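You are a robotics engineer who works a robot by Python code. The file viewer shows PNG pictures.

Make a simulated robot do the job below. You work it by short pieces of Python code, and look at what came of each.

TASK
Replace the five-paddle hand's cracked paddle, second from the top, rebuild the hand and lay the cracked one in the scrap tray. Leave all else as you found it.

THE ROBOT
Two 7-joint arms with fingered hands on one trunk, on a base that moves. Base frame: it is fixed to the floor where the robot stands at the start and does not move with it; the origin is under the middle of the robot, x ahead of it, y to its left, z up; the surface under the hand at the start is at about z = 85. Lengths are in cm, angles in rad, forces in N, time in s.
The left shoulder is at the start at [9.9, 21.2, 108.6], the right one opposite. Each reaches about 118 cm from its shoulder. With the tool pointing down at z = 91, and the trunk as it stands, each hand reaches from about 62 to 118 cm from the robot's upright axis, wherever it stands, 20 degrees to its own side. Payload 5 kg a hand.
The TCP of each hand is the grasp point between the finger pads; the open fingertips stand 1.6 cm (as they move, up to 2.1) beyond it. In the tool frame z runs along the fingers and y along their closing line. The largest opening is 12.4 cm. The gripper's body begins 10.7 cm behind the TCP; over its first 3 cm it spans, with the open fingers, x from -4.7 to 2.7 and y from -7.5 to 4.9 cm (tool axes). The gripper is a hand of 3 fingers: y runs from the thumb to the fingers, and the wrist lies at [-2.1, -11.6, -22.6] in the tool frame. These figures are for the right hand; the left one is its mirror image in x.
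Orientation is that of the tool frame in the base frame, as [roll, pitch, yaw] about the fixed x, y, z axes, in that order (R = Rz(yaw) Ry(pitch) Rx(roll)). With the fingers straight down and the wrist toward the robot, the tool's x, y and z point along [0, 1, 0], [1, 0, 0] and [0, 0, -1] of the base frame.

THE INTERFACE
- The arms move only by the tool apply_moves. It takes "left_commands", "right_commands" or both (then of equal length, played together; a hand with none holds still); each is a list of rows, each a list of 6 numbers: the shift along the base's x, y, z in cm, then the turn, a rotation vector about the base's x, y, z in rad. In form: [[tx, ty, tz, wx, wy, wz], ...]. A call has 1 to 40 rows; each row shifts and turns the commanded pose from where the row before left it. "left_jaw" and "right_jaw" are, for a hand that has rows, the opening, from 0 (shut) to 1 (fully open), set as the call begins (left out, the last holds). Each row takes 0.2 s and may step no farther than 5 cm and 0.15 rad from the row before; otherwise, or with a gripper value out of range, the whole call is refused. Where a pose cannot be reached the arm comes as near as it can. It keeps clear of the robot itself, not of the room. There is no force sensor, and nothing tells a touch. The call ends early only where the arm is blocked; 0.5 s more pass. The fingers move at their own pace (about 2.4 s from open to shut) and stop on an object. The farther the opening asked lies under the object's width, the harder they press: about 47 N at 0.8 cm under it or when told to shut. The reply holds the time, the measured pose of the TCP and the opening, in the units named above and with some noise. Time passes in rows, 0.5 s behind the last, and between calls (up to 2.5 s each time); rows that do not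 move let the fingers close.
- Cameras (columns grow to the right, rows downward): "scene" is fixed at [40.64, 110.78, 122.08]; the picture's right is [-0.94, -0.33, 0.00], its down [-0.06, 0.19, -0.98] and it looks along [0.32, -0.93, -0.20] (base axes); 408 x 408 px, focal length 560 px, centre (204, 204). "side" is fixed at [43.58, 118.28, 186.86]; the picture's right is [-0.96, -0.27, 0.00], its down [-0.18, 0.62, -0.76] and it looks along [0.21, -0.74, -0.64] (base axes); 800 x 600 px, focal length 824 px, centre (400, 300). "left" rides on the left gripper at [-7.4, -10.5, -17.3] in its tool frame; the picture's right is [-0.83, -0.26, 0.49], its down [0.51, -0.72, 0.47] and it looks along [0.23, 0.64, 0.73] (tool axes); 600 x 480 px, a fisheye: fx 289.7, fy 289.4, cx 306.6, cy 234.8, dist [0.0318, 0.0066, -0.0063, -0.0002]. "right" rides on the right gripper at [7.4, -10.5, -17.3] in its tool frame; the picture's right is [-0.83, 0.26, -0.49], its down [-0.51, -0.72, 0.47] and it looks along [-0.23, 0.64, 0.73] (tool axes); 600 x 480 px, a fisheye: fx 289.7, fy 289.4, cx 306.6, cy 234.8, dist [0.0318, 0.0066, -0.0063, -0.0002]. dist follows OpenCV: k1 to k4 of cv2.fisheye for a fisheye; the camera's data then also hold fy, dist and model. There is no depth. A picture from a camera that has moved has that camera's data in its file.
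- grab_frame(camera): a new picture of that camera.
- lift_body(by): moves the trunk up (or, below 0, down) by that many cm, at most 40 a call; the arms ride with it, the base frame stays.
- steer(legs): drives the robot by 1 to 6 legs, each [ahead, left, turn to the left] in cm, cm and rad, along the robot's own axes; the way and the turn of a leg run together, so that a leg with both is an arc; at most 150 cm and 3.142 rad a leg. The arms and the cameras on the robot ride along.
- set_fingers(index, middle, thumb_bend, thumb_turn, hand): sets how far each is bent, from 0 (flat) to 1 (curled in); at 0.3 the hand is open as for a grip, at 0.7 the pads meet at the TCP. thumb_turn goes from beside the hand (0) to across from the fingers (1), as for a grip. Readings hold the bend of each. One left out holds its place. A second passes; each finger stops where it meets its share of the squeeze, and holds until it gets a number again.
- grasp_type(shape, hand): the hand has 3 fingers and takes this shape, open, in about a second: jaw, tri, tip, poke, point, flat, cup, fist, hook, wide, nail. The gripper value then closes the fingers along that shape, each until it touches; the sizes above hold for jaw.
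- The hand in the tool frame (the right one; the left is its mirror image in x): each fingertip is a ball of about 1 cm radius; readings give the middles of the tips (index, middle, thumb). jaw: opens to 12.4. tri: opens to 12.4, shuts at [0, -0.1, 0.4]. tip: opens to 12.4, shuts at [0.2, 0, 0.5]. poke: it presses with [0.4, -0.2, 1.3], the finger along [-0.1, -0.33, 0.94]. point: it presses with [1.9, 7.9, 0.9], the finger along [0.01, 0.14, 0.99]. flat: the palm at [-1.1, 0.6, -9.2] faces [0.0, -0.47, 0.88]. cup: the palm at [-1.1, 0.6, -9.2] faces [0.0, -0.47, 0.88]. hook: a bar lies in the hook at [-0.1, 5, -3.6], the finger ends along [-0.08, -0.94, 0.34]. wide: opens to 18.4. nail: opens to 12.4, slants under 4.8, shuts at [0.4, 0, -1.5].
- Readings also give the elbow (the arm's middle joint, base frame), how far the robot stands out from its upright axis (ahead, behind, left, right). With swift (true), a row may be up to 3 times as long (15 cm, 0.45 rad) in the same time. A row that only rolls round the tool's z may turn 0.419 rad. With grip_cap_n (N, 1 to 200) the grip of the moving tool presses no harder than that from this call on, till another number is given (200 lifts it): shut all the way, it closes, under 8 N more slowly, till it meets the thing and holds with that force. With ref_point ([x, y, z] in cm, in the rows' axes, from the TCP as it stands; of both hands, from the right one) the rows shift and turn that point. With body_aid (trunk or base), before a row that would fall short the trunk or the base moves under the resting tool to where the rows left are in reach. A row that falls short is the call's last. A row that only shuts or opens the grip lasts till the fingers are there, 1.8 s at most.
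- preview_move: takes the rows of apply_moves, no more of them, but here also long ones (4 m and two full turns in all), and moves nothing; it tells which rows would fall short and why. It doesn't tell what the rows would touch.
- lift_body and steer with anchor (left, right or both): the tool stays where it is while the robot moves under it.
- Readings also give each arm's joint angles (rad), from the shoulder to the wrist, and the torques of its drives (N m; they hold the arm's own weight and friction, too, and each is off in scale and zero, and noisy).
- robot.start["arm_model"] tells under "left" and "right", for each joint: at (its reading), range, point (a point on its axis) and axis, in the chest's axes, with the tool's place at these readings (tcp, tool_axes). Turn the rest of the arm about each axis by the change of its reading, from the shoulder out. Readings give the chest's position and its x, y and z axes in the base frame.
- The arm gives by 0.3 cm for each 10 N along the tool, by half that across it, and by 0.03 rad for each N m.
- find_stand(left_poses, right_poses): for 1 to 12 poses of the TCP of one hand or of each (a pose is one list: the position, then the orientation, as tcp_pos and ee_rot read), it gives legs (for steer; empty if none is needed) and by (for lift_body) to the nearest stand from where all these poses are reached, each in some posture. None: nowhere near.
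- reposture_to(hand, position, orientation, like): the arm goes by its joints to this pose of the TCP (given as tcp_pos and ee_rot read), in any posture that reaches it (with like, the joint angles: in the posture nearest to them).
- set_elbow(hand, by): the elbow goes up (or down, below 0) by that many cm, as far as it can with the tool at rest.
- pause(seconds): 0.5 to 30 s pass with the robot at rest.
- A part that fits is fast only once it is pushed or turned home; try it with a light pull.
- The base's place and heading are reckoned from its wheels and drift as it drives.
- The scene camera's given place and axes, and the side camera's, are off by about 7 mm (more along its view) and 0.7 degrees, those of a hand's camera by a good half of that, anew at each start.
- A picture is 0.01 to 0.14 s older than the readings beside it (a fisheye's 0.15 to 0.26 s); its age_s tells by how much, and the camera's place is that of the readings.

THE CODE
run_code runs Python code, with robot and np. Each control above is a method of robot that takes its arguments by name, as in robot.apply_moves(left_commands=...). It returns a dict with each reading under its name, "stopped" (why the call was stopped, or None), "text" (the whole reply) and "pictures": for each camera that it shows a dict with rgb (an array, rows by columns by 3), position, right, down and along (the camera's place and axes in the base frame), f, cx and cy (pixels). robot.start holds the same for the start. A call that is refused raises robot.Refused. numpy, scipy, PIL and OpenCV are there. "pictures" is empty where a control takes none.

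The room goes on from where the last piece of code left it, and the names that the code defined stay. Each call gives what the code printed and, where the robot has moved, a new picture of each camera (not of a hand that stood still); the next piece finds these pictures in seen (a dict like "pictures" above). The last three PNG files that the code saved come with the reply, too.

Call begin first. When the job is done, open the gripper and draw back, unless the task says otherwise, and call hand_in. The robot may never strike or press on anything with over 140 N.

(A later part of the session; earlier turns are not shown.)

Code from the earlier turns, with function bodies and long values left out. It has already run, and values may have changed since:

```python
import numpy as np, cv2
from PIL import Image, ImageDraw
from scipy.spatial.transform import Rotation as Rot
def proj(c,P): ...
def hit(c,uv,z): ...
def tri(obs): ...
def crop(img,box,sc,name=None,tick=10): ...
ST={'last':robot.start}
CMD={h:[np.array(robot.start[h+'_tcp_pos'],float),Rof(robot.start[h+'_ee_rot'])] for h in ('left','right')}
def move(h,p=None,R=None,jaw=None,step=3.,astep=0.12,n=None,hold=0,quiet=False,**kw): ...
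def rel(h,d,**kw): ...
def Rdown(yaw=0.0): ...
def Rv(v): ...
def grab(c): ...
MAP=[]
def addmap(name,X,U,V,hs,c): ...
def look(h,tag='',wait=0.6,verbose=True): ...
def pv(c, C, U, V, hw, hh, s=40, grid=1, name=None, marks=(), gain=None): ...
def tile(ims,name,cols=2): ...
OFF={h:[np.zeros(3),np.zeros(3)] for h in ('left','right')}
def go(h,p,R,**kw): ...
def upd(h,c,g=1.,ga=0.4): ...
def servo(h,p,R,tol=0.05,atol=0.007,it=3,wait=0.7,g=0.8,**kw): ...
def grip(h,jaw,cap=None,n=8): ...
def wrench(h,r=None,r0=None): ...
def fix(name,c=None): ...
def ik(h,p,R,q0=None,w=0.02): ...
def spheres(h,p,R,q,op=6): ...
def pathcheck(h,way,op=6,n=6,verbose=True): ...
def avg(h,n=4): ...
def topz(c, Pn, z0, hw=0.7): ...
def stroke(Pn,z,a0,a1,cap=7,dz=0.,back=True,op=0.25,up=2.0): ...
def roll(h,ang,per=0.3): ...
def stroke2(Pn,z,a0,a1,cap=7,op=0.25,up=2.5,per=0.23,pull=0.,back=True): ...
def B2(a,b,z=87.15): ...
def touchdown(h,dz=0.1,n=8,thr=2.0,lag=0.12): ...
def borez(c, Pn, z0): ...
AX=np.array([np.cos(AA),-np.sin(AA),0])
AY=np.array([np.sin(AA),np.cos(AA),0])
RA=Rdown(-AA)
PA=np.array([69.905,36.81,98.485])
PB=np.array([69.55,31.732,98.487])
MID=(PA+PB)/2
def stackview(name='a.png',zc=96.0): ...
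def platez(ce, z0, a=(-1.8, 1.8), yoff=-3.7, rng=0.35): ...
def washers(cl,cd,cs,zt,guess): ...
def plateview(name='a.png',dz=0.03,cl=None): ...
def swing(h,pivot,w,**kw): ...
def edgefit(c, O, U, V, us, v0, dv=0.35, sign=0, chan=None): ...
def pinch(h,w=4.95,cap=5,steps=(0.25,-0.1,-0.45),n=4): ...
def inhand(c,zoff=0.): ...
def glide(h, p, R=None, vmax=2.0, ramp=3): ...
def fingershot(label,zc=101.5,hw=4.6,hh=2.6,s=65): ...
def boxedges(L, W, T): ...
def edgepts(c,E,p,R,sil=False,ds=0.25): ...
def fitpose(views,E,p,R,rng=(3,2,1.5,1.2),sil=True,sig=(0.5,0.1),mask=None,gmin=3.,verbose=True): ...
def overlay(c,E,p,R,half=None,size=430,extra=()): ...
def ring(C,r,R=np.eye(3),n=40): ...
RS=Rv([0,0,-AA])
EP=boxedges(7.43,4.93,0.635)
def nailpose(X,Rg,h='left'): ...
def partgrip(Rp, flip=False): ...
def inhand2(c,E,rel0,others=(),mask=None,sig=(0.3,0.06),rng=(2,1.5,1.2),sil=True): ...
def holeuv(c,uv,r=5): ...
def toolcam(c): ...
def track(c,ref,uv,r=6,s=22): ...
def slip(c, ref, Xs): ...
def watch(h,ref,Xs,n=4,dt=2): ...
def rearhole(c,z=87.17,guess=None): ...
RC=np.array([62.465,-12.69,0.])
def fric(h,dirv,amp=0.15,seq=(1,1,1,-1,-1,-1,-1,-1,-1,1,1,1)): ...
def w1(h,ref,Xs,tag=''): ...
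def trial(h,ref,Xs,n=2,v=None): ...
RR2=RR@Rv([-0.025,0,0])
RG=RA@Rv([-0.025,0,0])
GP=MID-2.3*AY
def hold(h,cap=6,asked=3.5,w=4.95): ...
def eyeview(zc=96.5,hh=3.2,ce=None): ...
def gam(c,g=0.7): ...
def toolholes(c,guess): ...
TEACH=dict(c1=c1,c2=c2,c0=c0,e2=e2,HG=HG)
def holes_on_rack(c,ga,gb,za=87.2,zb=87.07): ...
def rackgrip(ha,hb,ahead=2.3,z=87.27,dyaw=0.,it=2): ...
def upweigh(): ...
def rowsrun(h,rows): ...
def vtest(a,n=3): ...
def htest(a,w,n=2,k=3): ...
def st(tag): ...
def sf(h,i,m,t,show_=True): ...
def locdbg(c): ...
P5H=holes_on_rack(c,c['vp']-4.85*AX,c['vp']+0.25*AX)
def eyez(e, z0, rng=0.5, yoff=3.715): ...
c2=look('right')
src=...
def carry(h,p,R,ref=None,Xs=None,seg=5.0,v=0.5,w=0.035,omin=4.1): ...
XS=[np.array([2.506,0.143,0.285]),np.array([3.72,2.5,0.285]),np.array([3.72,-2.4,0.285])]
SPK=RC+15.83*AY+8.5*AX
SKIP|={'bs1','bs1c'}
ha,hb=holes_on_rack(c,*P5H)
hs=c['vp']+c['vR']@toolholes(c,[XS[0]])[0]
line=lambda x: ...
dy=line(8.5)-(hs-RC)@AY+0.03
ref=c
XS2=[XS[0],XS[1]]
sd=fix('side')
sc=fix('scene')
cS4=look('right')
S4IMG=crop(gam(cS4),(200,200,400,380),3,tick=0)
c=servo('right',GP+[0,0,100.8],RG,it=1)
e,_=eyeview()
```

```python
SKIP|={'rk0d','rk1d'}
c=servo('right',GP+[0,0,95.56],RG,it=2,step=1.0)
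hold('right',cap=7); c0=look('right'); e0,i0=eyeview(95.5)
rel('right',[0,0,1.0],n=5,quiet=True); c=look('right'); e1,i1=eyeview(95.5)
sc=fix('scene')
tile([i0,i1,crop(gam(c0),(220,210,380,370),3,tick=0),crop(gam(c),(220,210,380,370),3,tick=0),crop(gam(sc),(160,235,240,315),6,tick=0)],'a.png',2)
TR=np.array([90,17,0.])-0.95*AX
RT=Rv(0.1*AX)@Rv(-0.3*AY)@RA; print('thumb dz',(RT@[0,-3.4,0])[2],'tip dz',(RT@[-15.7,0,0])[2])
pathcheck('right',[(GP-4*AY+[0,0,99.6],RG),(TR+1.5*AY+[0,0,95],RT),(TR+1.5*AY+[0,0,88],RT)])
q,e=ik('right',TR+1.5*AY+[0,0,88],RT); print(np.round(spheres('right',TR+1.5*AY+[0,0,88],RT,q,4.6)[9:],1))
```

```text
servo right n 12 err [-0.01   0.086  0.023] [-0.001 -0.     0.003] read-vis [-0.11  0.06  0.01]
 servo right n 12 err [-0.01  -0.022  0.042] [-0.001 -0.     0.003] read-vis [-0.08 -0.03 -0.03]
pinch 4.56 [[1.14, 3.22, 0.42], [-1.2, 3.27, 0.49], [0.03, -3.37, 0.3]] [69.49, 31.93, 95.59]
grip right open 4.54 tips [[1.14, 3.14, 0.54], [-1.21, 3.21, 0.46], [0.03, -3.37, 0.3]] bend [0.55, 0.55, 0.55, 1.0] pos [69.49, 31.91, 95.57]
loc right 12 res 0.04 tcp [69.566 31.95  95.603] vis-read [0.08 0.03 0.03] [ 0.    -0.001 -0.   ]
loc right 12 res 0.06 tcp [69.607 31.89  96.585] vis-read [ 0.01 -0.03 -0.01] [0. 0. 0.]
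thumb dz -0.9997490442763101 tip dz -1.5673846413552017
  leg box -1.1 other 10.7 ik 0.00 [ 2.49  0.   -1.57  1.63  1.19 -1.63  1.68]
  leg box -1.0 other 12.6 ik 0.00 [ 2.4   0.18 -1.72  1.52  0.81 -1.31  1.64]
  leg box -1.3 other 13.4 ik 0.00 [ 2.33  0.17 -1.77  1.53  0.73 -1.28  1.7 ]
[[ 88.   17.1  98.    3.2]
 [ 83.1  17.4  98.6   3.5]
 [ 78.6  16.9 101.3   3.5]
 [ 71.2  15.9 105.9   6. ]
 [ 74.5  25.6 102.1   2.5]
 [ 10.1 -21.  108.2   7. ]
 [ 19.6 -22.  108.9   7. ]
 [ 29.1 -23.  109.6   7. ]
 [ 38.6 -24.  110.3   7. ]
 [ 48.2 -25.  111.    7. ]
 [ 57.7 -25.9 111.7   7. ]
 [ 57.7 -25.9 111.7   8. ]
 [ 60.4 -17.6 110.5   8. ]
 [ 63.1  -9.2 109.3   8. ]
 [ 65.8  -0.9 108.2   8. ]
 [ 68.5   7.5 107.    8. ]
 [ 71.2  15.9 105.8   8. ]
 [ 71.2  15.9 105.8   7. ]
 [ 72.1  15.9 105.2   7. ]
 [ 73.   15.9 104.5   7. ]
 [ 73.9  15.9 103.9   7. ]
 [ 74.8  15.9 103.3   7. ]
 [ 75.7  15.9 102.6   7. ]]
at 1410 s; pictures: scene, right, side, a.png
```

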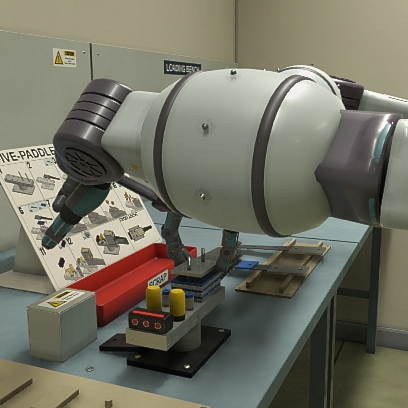

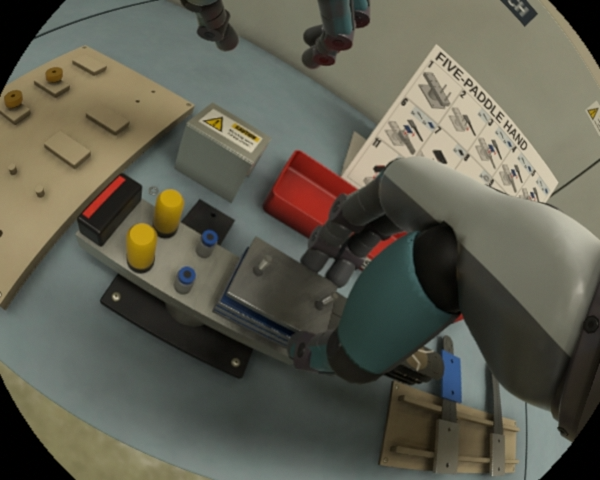

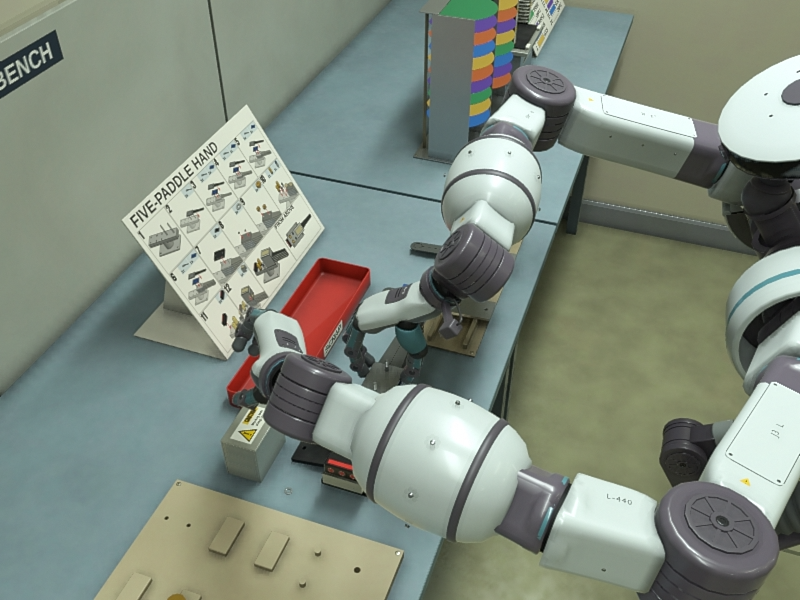

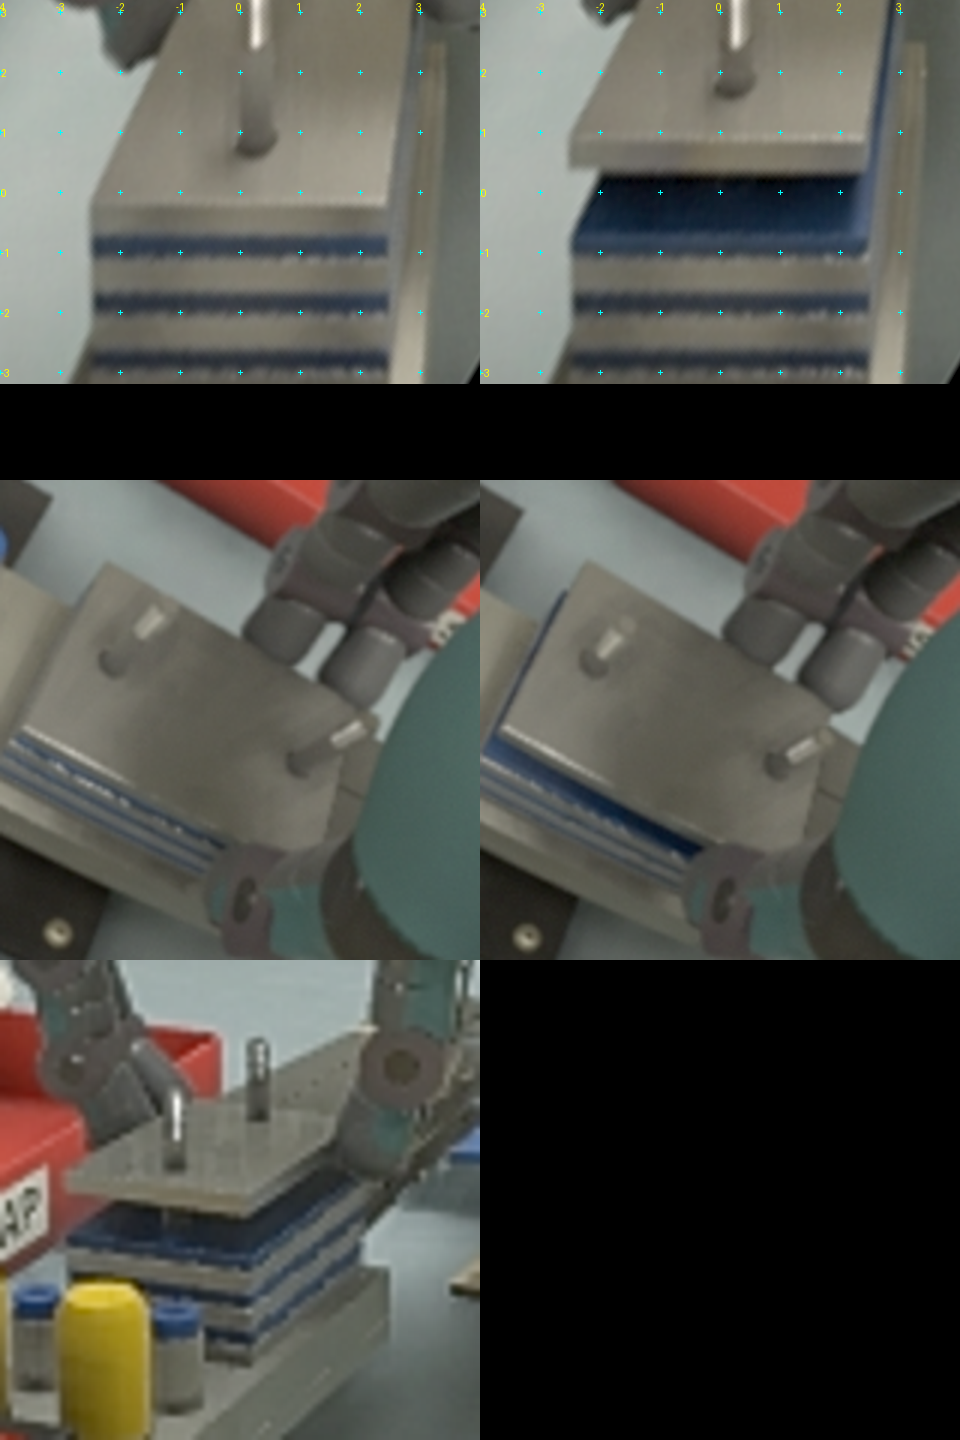

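```python
rel('right',[0,0,3.0],n=10,quiet=True); c2=look('right')
HG4=toolholes(c2,[[4.85,0,0.18],[-0.2,0,0.18]]); print(HG4)
XS=[HG4[0],HG4[1],np.array([-13.55,0,0.3])]; ref=c2
carry('right',GP-3.5*AY+1*AX+[0,0,99.6],RG,ref,XS)
carry('right',GP-8*AY+9*AX+[0,0,98.5],RG,ref,XS)
carry('right',TR+0.2*AX+2.0*AY+[0,0,92.5],RG,ref,XS)
c=look('right'); e,_=eyeview()
Image.fromarray(gam(c,0.8)).resize((1200,960),Image.BICUBIC).save('a.png')
crop(gam(e),(370,70,530,300),4,'b.png',tick=0)
```

```text
loc right 11 res 0.06 tcp [69.639 31.954 99.595] vis-read [ 0.09  0.02 -0.04] [0. 0. 0.]
[[ 4.786  0.079  0.18 ]
 [-0.223 -0.039  0.18 ]]
  carry 1414.7 [70.36, 28.26, 99.62] 4.45 [(0.99, -0.001, 0.02), (0.98, 0.006, 0.1), (0.94, 0.106, 1.65)]
  carry 1417.0 [74.02, 25.86, 99.19] 4.45 [(0.97, 0.008, 0.04), (0.94, 0.016, 0.14), (0.94, 0.125, 2.06)]
  carry 1419.5 [77.9, 23.33, 98.57] 4.45 [(0.7, 0.045, 0.21), (0.7, 0.038, 0.51), (0.94, 0.136, 2.2)]
  carry 1422.0 [81.66, 21.98, 96.53] 4.51 [(0.81, 0.107, 0.47), (0.69, 0.052, -0.08), (0.94, -0.272, -0.05)]
  carry 1424.3 [85.6, 20.51, 94.6] 4.47 [(0.76, 0.32, -0.61), (0.78, -0.012, -0.07), (0.94, -0.589, 4.39)]
  carry 1426.8 [89.33, 19.1, 92.54] 4.53 [(0.62, 0.166, 0.52), (0.59, 0.051, 0.31), (0.9, -1.304, 11.49)]
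loc right 7 res 0.07 tcp [89.395 19.14  92.556] vis-read [0.06 0.04 0.03] [-0. -0.  0.]
at 1427 s; pictures: scene, right, side, a.png, b.png
```

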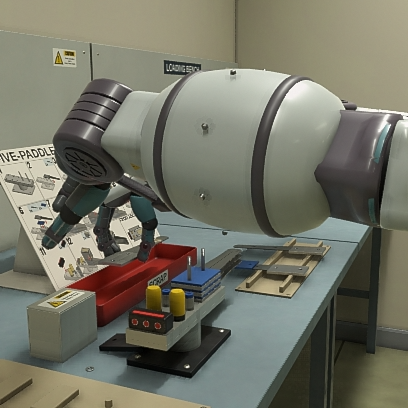

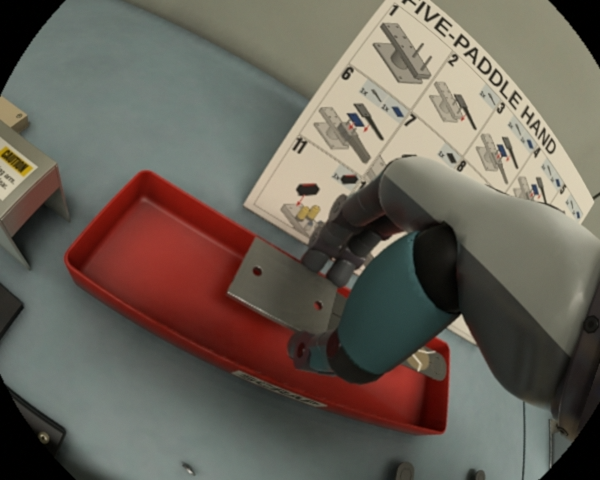

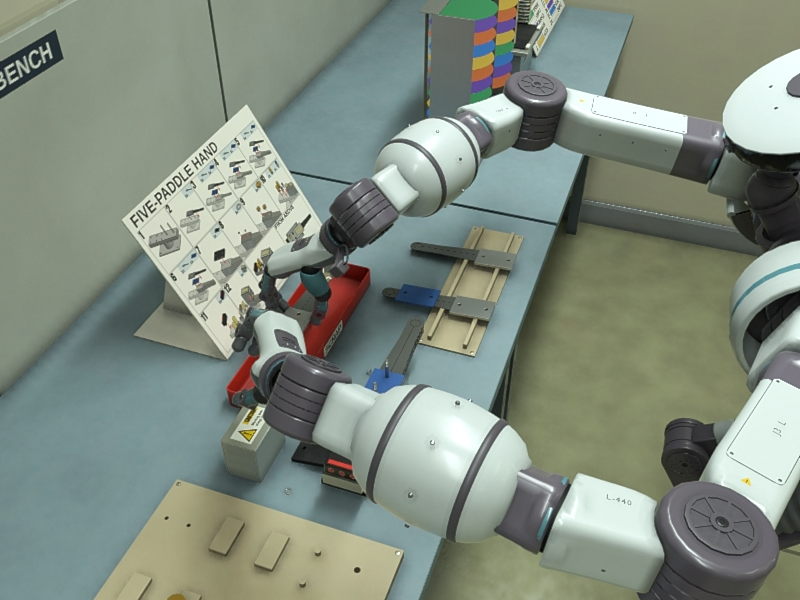

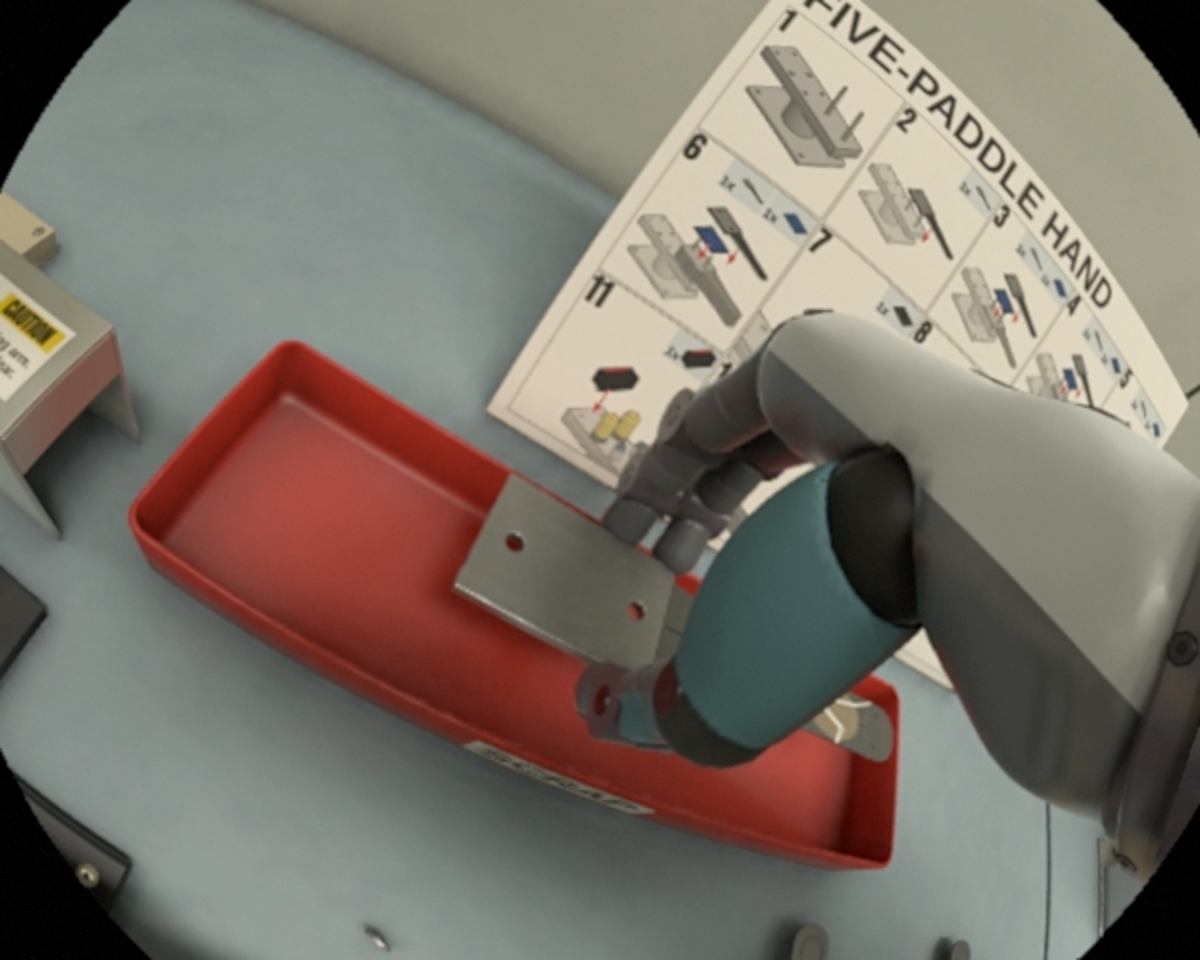

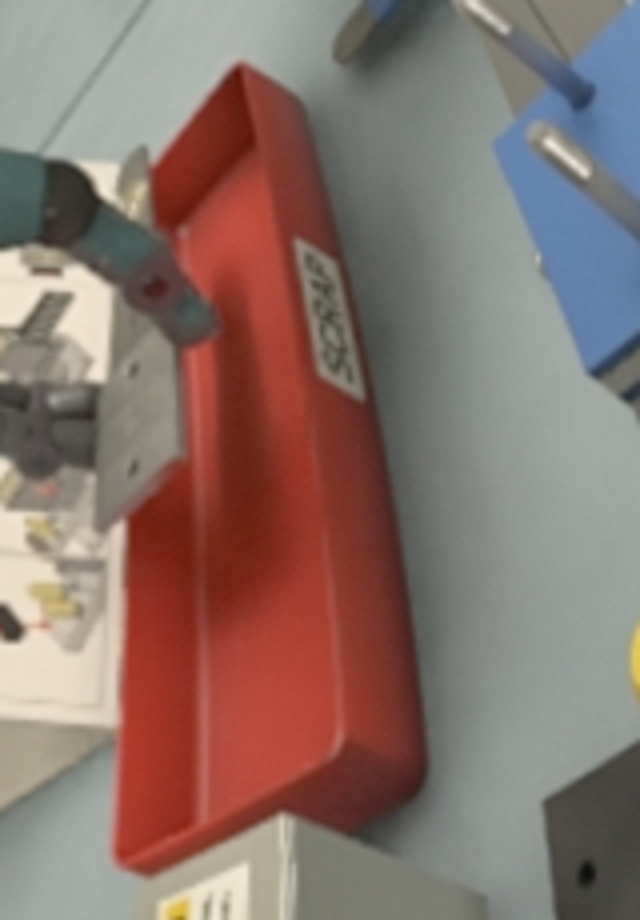

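```python
for a,b in (((66,259),(370+338/4,70+745/4)),((145,171),(370+117/4,70+860/4)),((444,432),(370+241/4,70+66/4))):
    X,er=tri([(c,a),(e,b)]); print(np.round([(X-TR)@AX,(X-TR)@AY,X[2]],2),er)
pv(c,TR+[0,0,89.0],-AY,AX,21,7,s=28,grid=1,name='a.png')
```

```text
[-5.09 19.21 88.76] [array([-0. ,  0.6]), array([-0.3,  0.2])]
[ 5.09 19.2  88.85] [array([-0. ,  0.2]), array([-0.1,  0. ])]
[ -5.05 -18.46  88.49] [array([-1. , -1.4]), array([ 0., -1.])]
at 1427 s; pictures: a.png
```

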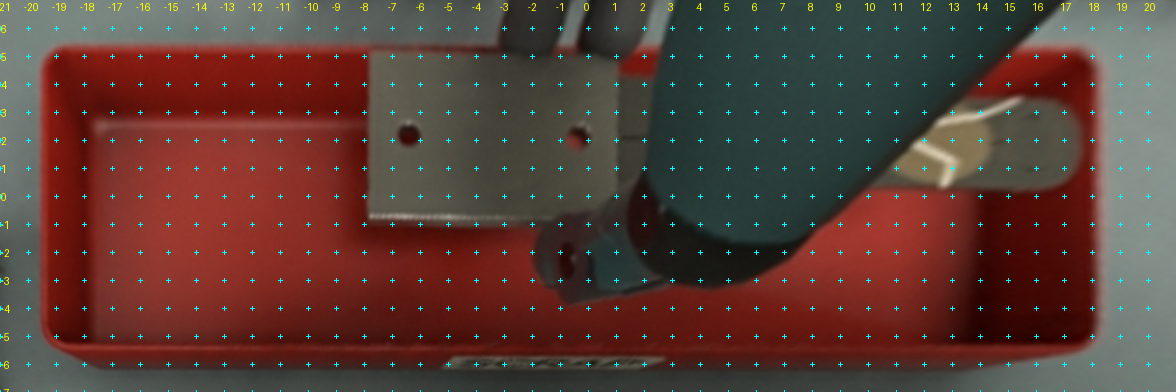

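```python
RT=Rv(0.125*AX)@Rv(-0.3*AY)@RA
carry('right',TR+0.2*AX+2.0*AY+[0,0,91.3],RT,ref,XS)
c=look('right'); upd('right',c,1.0); go('right',TR+0.2*AX+2.0*AY+[0,0,90.6],RT,n=3,quiet=True)
r0=avg('right',2)
for z in (90.0,89.5,89.0,88.7,88.4,88.15):
    go('right',TR+0.2*AX+2.0*AY+[0,0,z],RT,n=2,quiet=True); r=avg('right',1); F=wrench('right',r,r0)[:3]
    p_=np.array(r['right_tcp_pos']); print(z,np.round([(p_-TR)@AX,p_[2]],2),np.round(F,1),r['right_opening'])
    if np.linalg.norm(F)>5: break
c=look('right'); e,_=eyeview()
tile([crop(gam(c,0.8),(150,170,470,440),2.4,tick=0),crop(gam(e),(370,70,530,270),3.2,tick=0)],'a.png')
```

```text
carry 1429.6 [89.22, 19.15, 91.65] 4.43 [(0.68, 0.308, -0.85), (-1.0, 0.0, 0.0), (-1.0, 0.0, 0.0)]
loc right 7 res 0.06 tcp [89.374 19.171 91.446] vis-read [0.04 0.09 0.03] [-0.001 -0.002  0.001]
90.0 [ 0.17 90.18] [ 0.8  0.8 -0.5] 4.41
89.5 [ 0.11 89.48] [-0.4  0.1 -0.6] 4.41
89.0 [ 0.16 89.25] [-2.5  0.2 -5.7] 4.3
loc right 9 res 0.15 tcp [89.436 19.067 89.196] vis-read [ 0.09 -0.03 -0.05] [-0.002 -0.001  0.   ]
at 1437 s; pictures: scene, right, side, a.png
```

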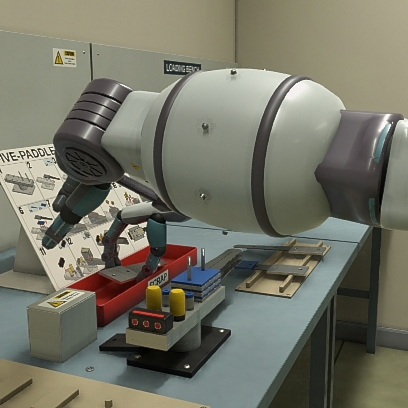

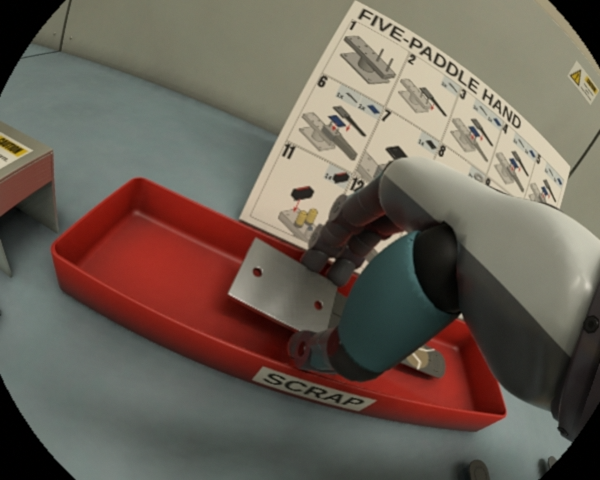

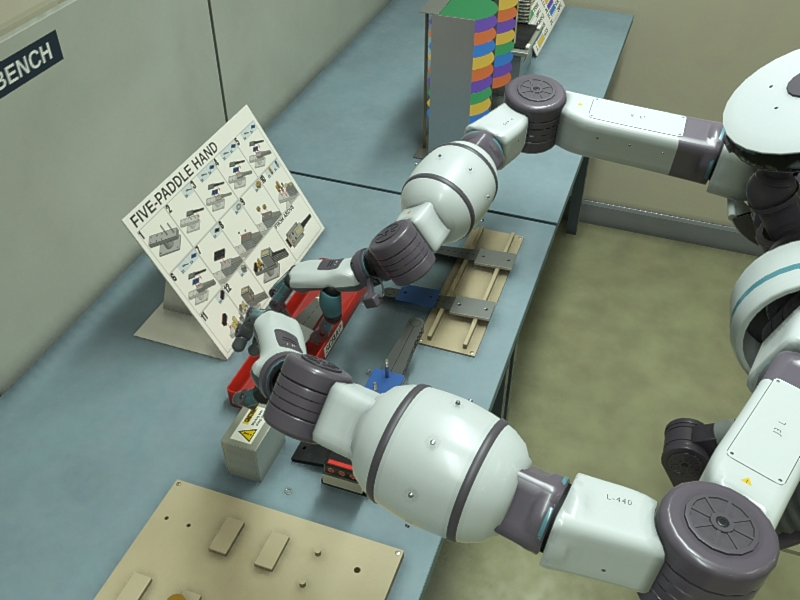

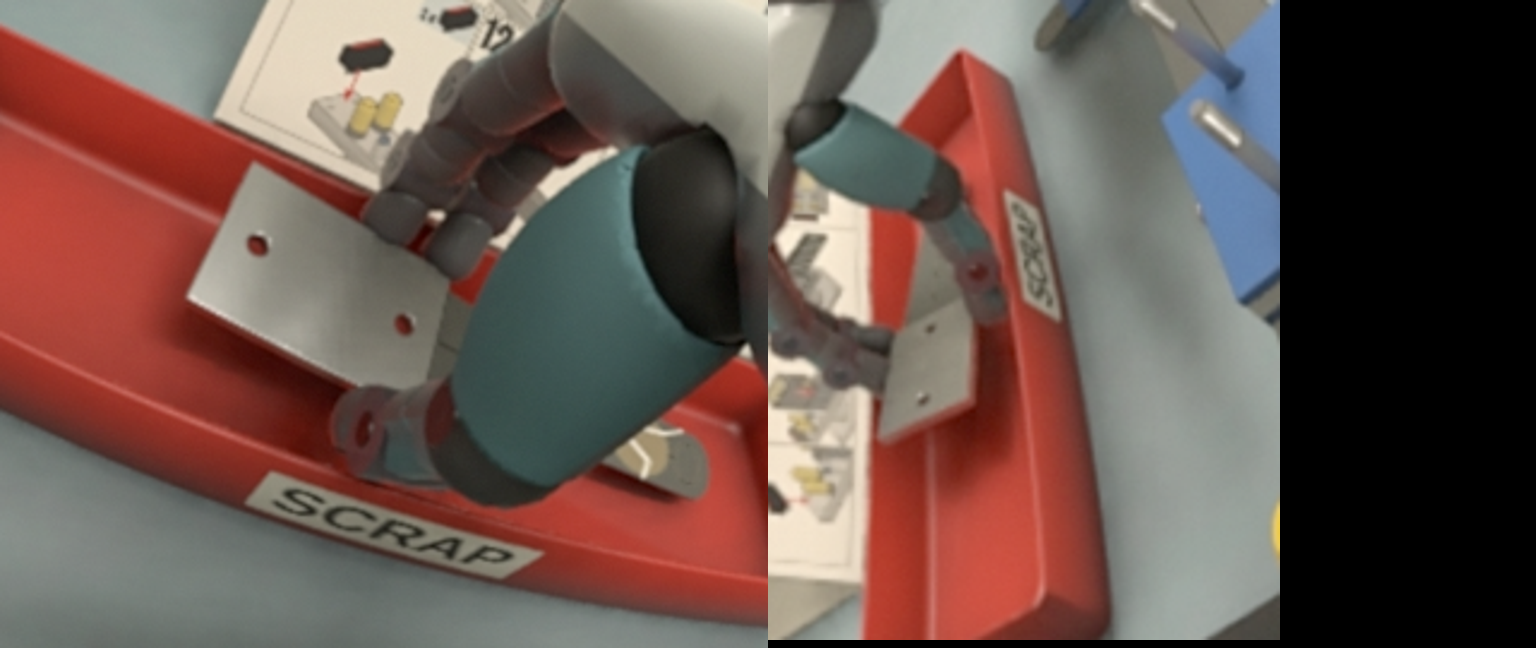

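```python
go('right',TR+0.2*AX+2.0*AY+[0,0,89.5],RT,n=2,quiet=True)
for dx,z in ((0.75,89.4),(0.75,89.0),(0.8,88.7),(0.85,88.4),(0.9,88.15)):
    go('right',TR+dx*AX+2.0*AY+[0,0,z],RT,n=2,quiet=True); r=avg('right',1); F=wrench('right',r,r0)[:3]
    p_=np.array(r['right_tcp_pos']); print(z,np.round([(p_-TR)@AX,p_[2]],2),np.round(F,1),r['right_opening'])
    if np.linalg.norm(F)>4.5: break
c=look('right'); e,_=eyeview()
tile([crop(gam(c,0.8),(150,170,470,440),2.4,tick=0),crop(gam(e),(370,70,530,270),3.2,tick=0)],'a.png')
```

```text
89.4 [ 0.71 89.44] [ 0.4 -0.5 -0.5] 4.29
89.0 [ 0.72 88.99] [ 1.   1.3 -0.3] 4.29
88.7 [ 0.7 88.8] [ 0.6  0.9 -1.5] 4.3
88.4 [ 0.69 88.48] [-0.3 -2.3 -4.6] 4.3
loc right 8 res 0.06 tcp [89.977 18.976 88.537] vis-read [0.09 0.04 0.07] [ 0.001 -0.003 -0.   ]
at 1443 s; pictures: scene, right, side, a.png
```

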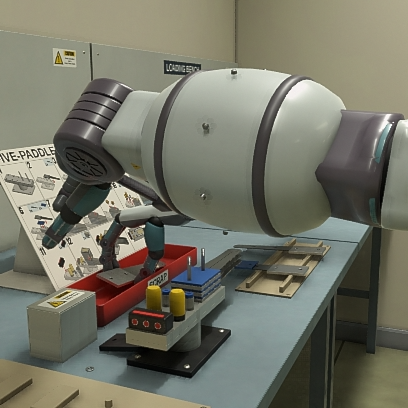

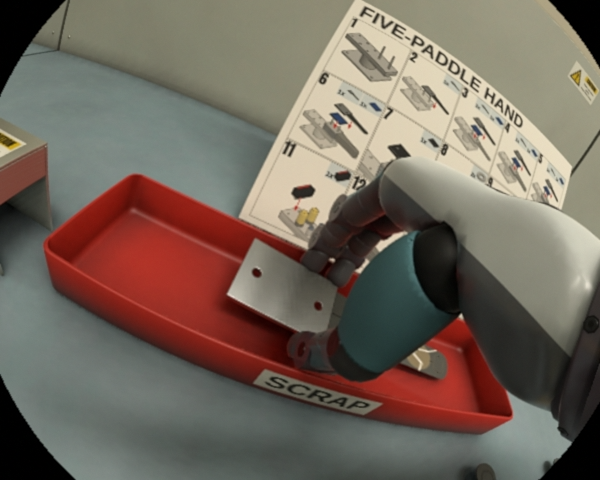

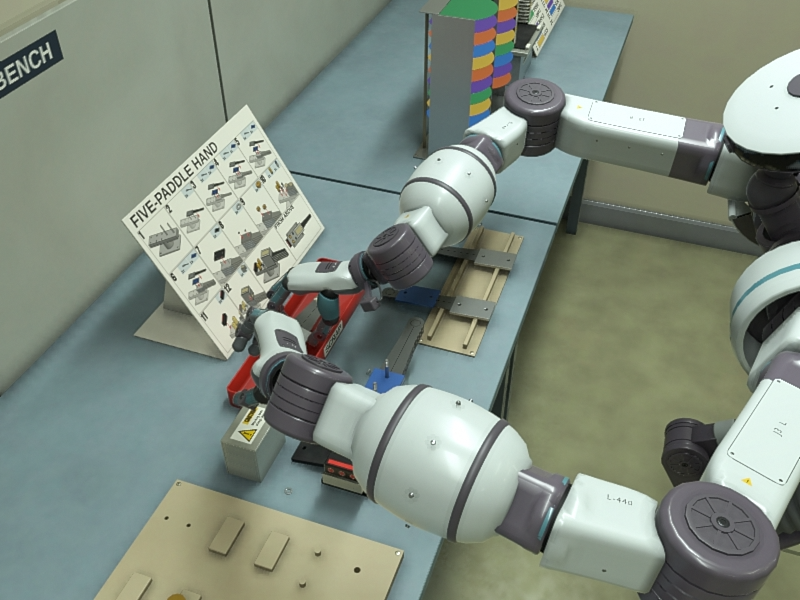

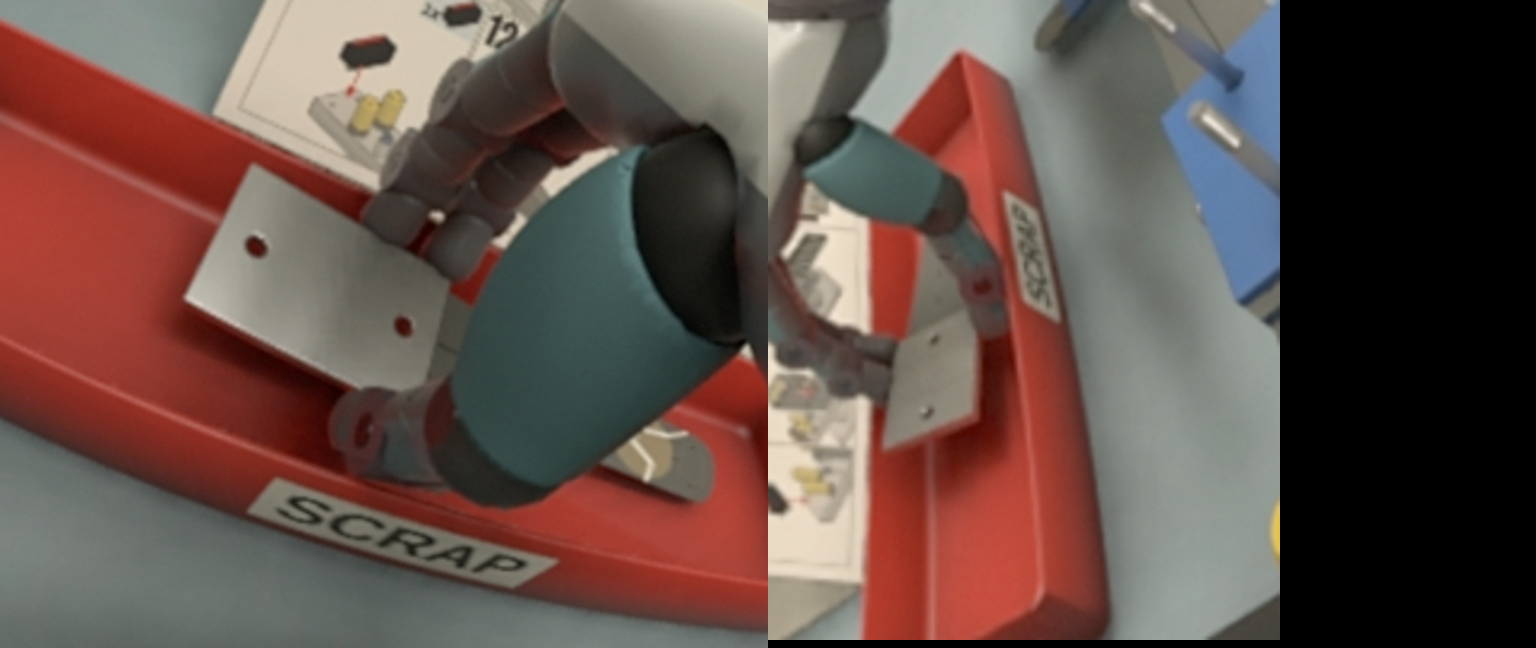

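```python
go('right',TR+0.8*AX+2.0*AY+[0,0,88.72],RT,n=2,quiet=True)
grip('right',5.2/12.4,5,n=4)
c=look('right'); e,_=eyeview()
i1=crop(gam(c,0.8),(150,170,470,440),2.4,tick=0)
go('right',TR+0.6*AX+2.0*AY+[0,0,92],RT,n=6,quiet=True)
go('right',TR-2*AX+2.0*AY+[0,0,99],RG,n=5,quiet=True)
c=look('right'); e,_=eyeview()
tile([i1,Image.fromarray(gam(c,0.8))],'a.png')
```

```text
grip right open 5.0 tips [[1.18, 3.45, 0.61], [-1.33, 3.36, 0.36], [0.01, -3.54, 0.34]] bend [0.53, 0.55, 0.53, 1.0] pos [89.91, 18.81, 88.75]
loc right 8 res 0.07 tcp [89.998 18.953 88.758] vis-read [ 0.09  0.15 -0.02] [-0.001 -0.001  0.001]
loc right 5 res 0.02 tcp [87.052 19.276 99.037] vis-read [ 0.05 -0.02  0.08] [-0.    -0.001  0.   ]
at 1450 s; pictures: scene, right, side, a.png
```

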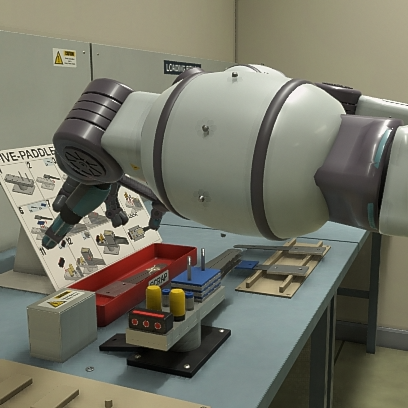

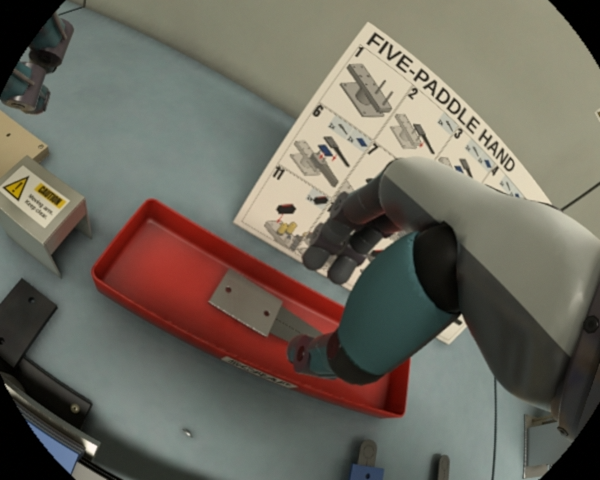

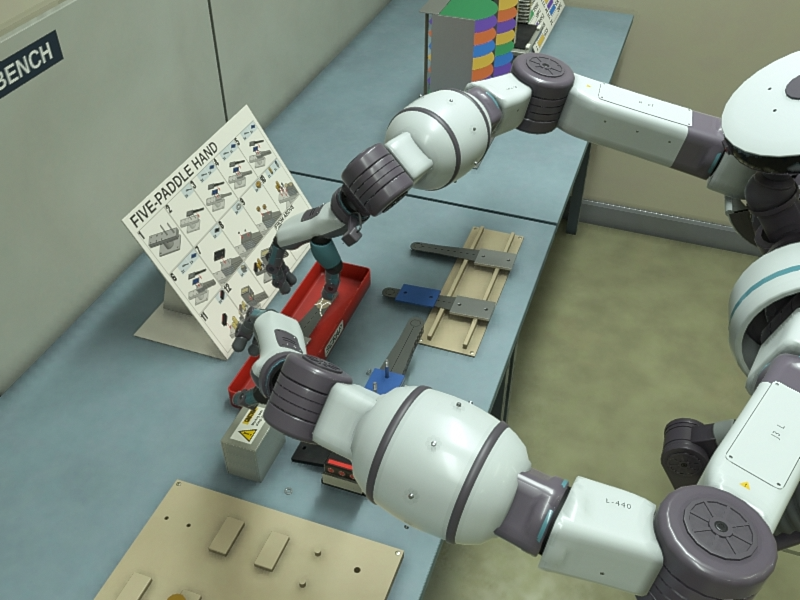

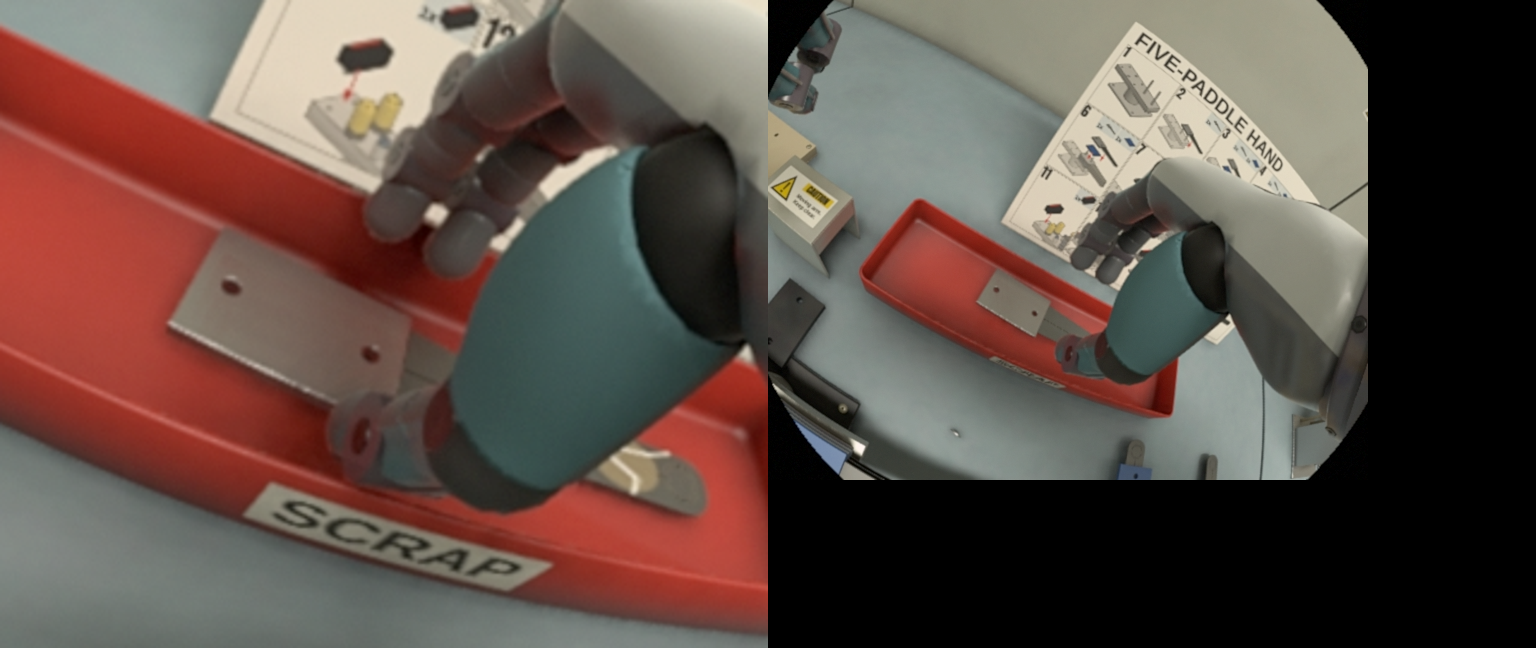

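```python
src='''
def holefit(c,X,r=0.34,dr=0.16,it=3):
    # centre of a hole's top rim: ring of strongest colour change round X (level plane through X)
    X=np.array(X,float); I=c['rgb'].astype(np.float32); th=np.linspace(0,2*np.pi,32,endpoint=False); U=np.c_[np.cos(th),np.sin(th),0*th]
    def samp(Pp):
        uv=proj(c,Pp).astype(np.float32); return cv2.remap(I,uv[...,0],uv[...,1],cv2.INTER_CUBIC)
    g=np.arange(-0.5,0.501,1/40); A,B=np.meshgrid(g,g)
    for k in range(it):
        big=np.arange(-0.9,0.901,1/40); A,B=np.meshgrid(big,big); Pp=X+np.stack([A,B,0*A],-1); J=samp(Pp); rr=np.hypot(A,B)
        m=(rr>0.62)&(rr<0.88); M=np.stack([np.ones_like(A),A,B],-1); co=np.linalg.lstsq(M[m],J[m],rcond=None)[0]
        D=np.linalg.norm(J-M@co,axis=2); W=np.clip(D/(0.45*np.percentile(D[rr<0.45],90)),0,1); W=np.maximum(W-0.35,0)*(rr<0.56)
        X=X+[(W*A).sum()/W.sum(),(W*B).sum()/W.sum(),0]
    return X
def holes2(c,e,HG):
    out=[]
    for Xt in HG:
        X=c['vp']+c['vR']@Xt
        for k in range(2):
            a=holefit(c,X); b=holefit(e,a if k else X); X,er=tri([(c,proj(c,a)),(e,proj(e,b))])
        out.append(X); print('  hole',np.round(X,3),'px',er,'own only',np.round(holefit(c,c['vp']+c['vR']@Xt),3))
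    return np.array(out)
'''
open('h14.py','w').write(src); exec(src)
H=holes2(TEACH['c2'],TEACH['e2'],TEACH['HG']); print(PA,PB,'expected z',TEACH['c2']['vp'][2]-0.137)
tile([pv(k,H[j],AX,AY,1.5,1.5,s=120,grid=0,marks=[(0,0,0.33)],gain=0.7) for j in (0,1) for k in (TEACH['c2'],TEACH['e2'])],'a.png',4)
```

```text
hole [69.916 36.754 99.642] px [array([ 0. , -0.1]), array([ 0.1, -0. ])] own only [69.946 36.742 99.583]
  hole [69.585 31.643 99.416] px [array([ 0.1, -0.2]), array([ 0.2, -0. ])] own only [69.475 31.735 99.582]
[69.905 36.81  98.485] [69.55  31.732 98.487] expected z 99.58102320197534
at 1450 s; pictures: a.png
```

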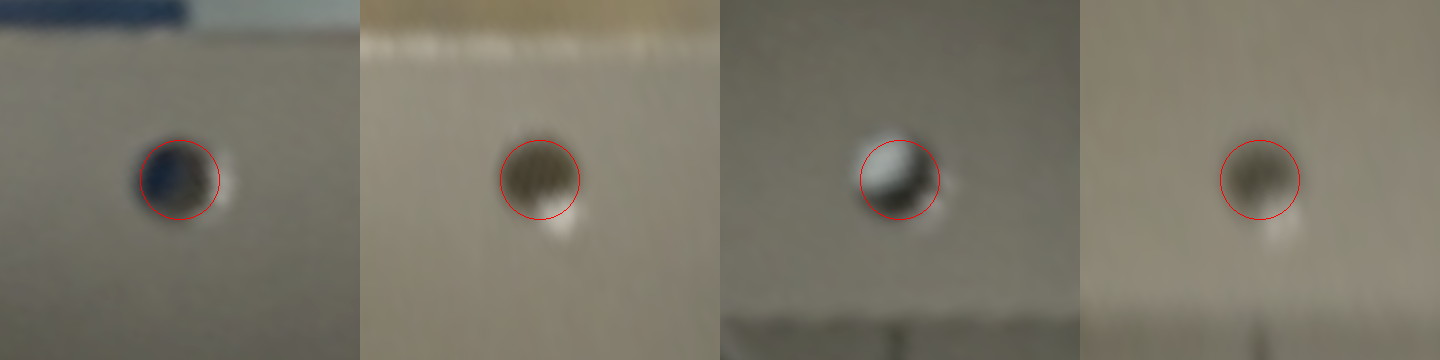

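```python
def occl(c,Xw):
    # drop points hidden by the right hand's fingers (rough sphere model in its tool frame)
    S=np.array([[1.2,3.3,.5,1.25],[-1.2,3.3,.5,1.25],[0,-3.4,.3,1.35],[0,-3.8,-1.9,1.3],[0,-4,-4,1.4],[0,-4.2,-6,2.0],[0,-3.8,-8,2.2],[0,-3.2,-10,2.4],[1.2,5,-.6,1.1],[-1.2,5,-.6,1.1]])
    W=HANDP[0]+S[:,:3]@HANDP[1].T; o=c['position']; D=Xw-o; L=np.linalg.norm(D,axis=1); D=D/L[:,None]
    t=np.clip(D@(W-o).T,0,L[:,None]); d=np.linalg.norm(o+t[...,None]*D[:,None,:]-W[None],axis=2)
    return (d>S[:,3]).all(1)
def fitpart(c,e,E,p,R,name=None,paddle=True,sig=(0.3,0.04)):
    global HANDP; HANDP=(c['vp'],c['vR'])
    def mask(k,cc,X,Xw): return occl(cc,Xw)&(~((X[:,1]<-3.6)&(X[:,2]<-0.1)) if paddle else True)
    p,R=fitpose([c,e],E,p,R,rng=(3,2,1.5,1.2),sil=True,sig=sig,mask=mask)
    print('  holes - pins',[np.round([(p+R@[0,s*2.54,0]-P_)@AX,(p+R@[0,s*2.54,0]-P_)@AY,(p+R@[0,s*2.54,0])[2]],3) for s,P_ in ((1,PA),(-1,PB))],'tilt',np.round([R[2,0],R[2,1]],3))
    if name: tile([overlay(k,E,p,R,size=560) for k in (c,e)],name)
    return p,R
pT,RT_=fitpart(TEACH['c2'],TEACH['e2'],EP,MID+[0,0,99.58],RS,'a.png')
print('hand',TEACH['c2']['vp'],TEACH['c0']['vp'])
go('right',[72,0,100],Rdown(0.9),quiet=True)
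grip('right',5.8/12.4,200,n=1)
c=servo('right',RC+[0,0,90.2],RR2,it=1)
ha,hb=holes_on_rack(c,RC-4.77*AX,RC+0.31*AX)
crop(gam(c),(200,200,480,420),3,'b.png',tick=0)
```

```text
fit [69.72  34.229 99.592] rot [ 0.048 -0.011 -0.061] [(58, 0.12), (63, 0.18)]
  holes - pins [array([-0.026, -0.051, 99.715]), array([ 0.017, -0.034, 99.47 ])] tilt [0.009 0.048]
hand [69.589 32.038 99.718] [69.602 32.05  96.516]
grip right open 5.64 tips [[1.19, 3.78, 0.44], [-1.29, 3.93, 0.48], [-0.07, -3.94, 0.22]] bend [0.52, 0.51, 0.53, 1.0] pos [72.06, 0.03, 100.1]
 servo right n 4 err [ 0.082 -0.006 -0.015] [-0.002  0.006 -0.002] read-vis [-0.08  0.01 -0.05]
 servo right n 4 err [ 0.001 -0.013 -0.004] [-0.004  0.005 -0.002] read-vis [-0.11  0.11 -0.02]
holes [-4.77  0.06  0.57  0.05] len 5.34 yaw -0.003
at 1456 s; pictures: scene, right, side, a.png, b.png
```

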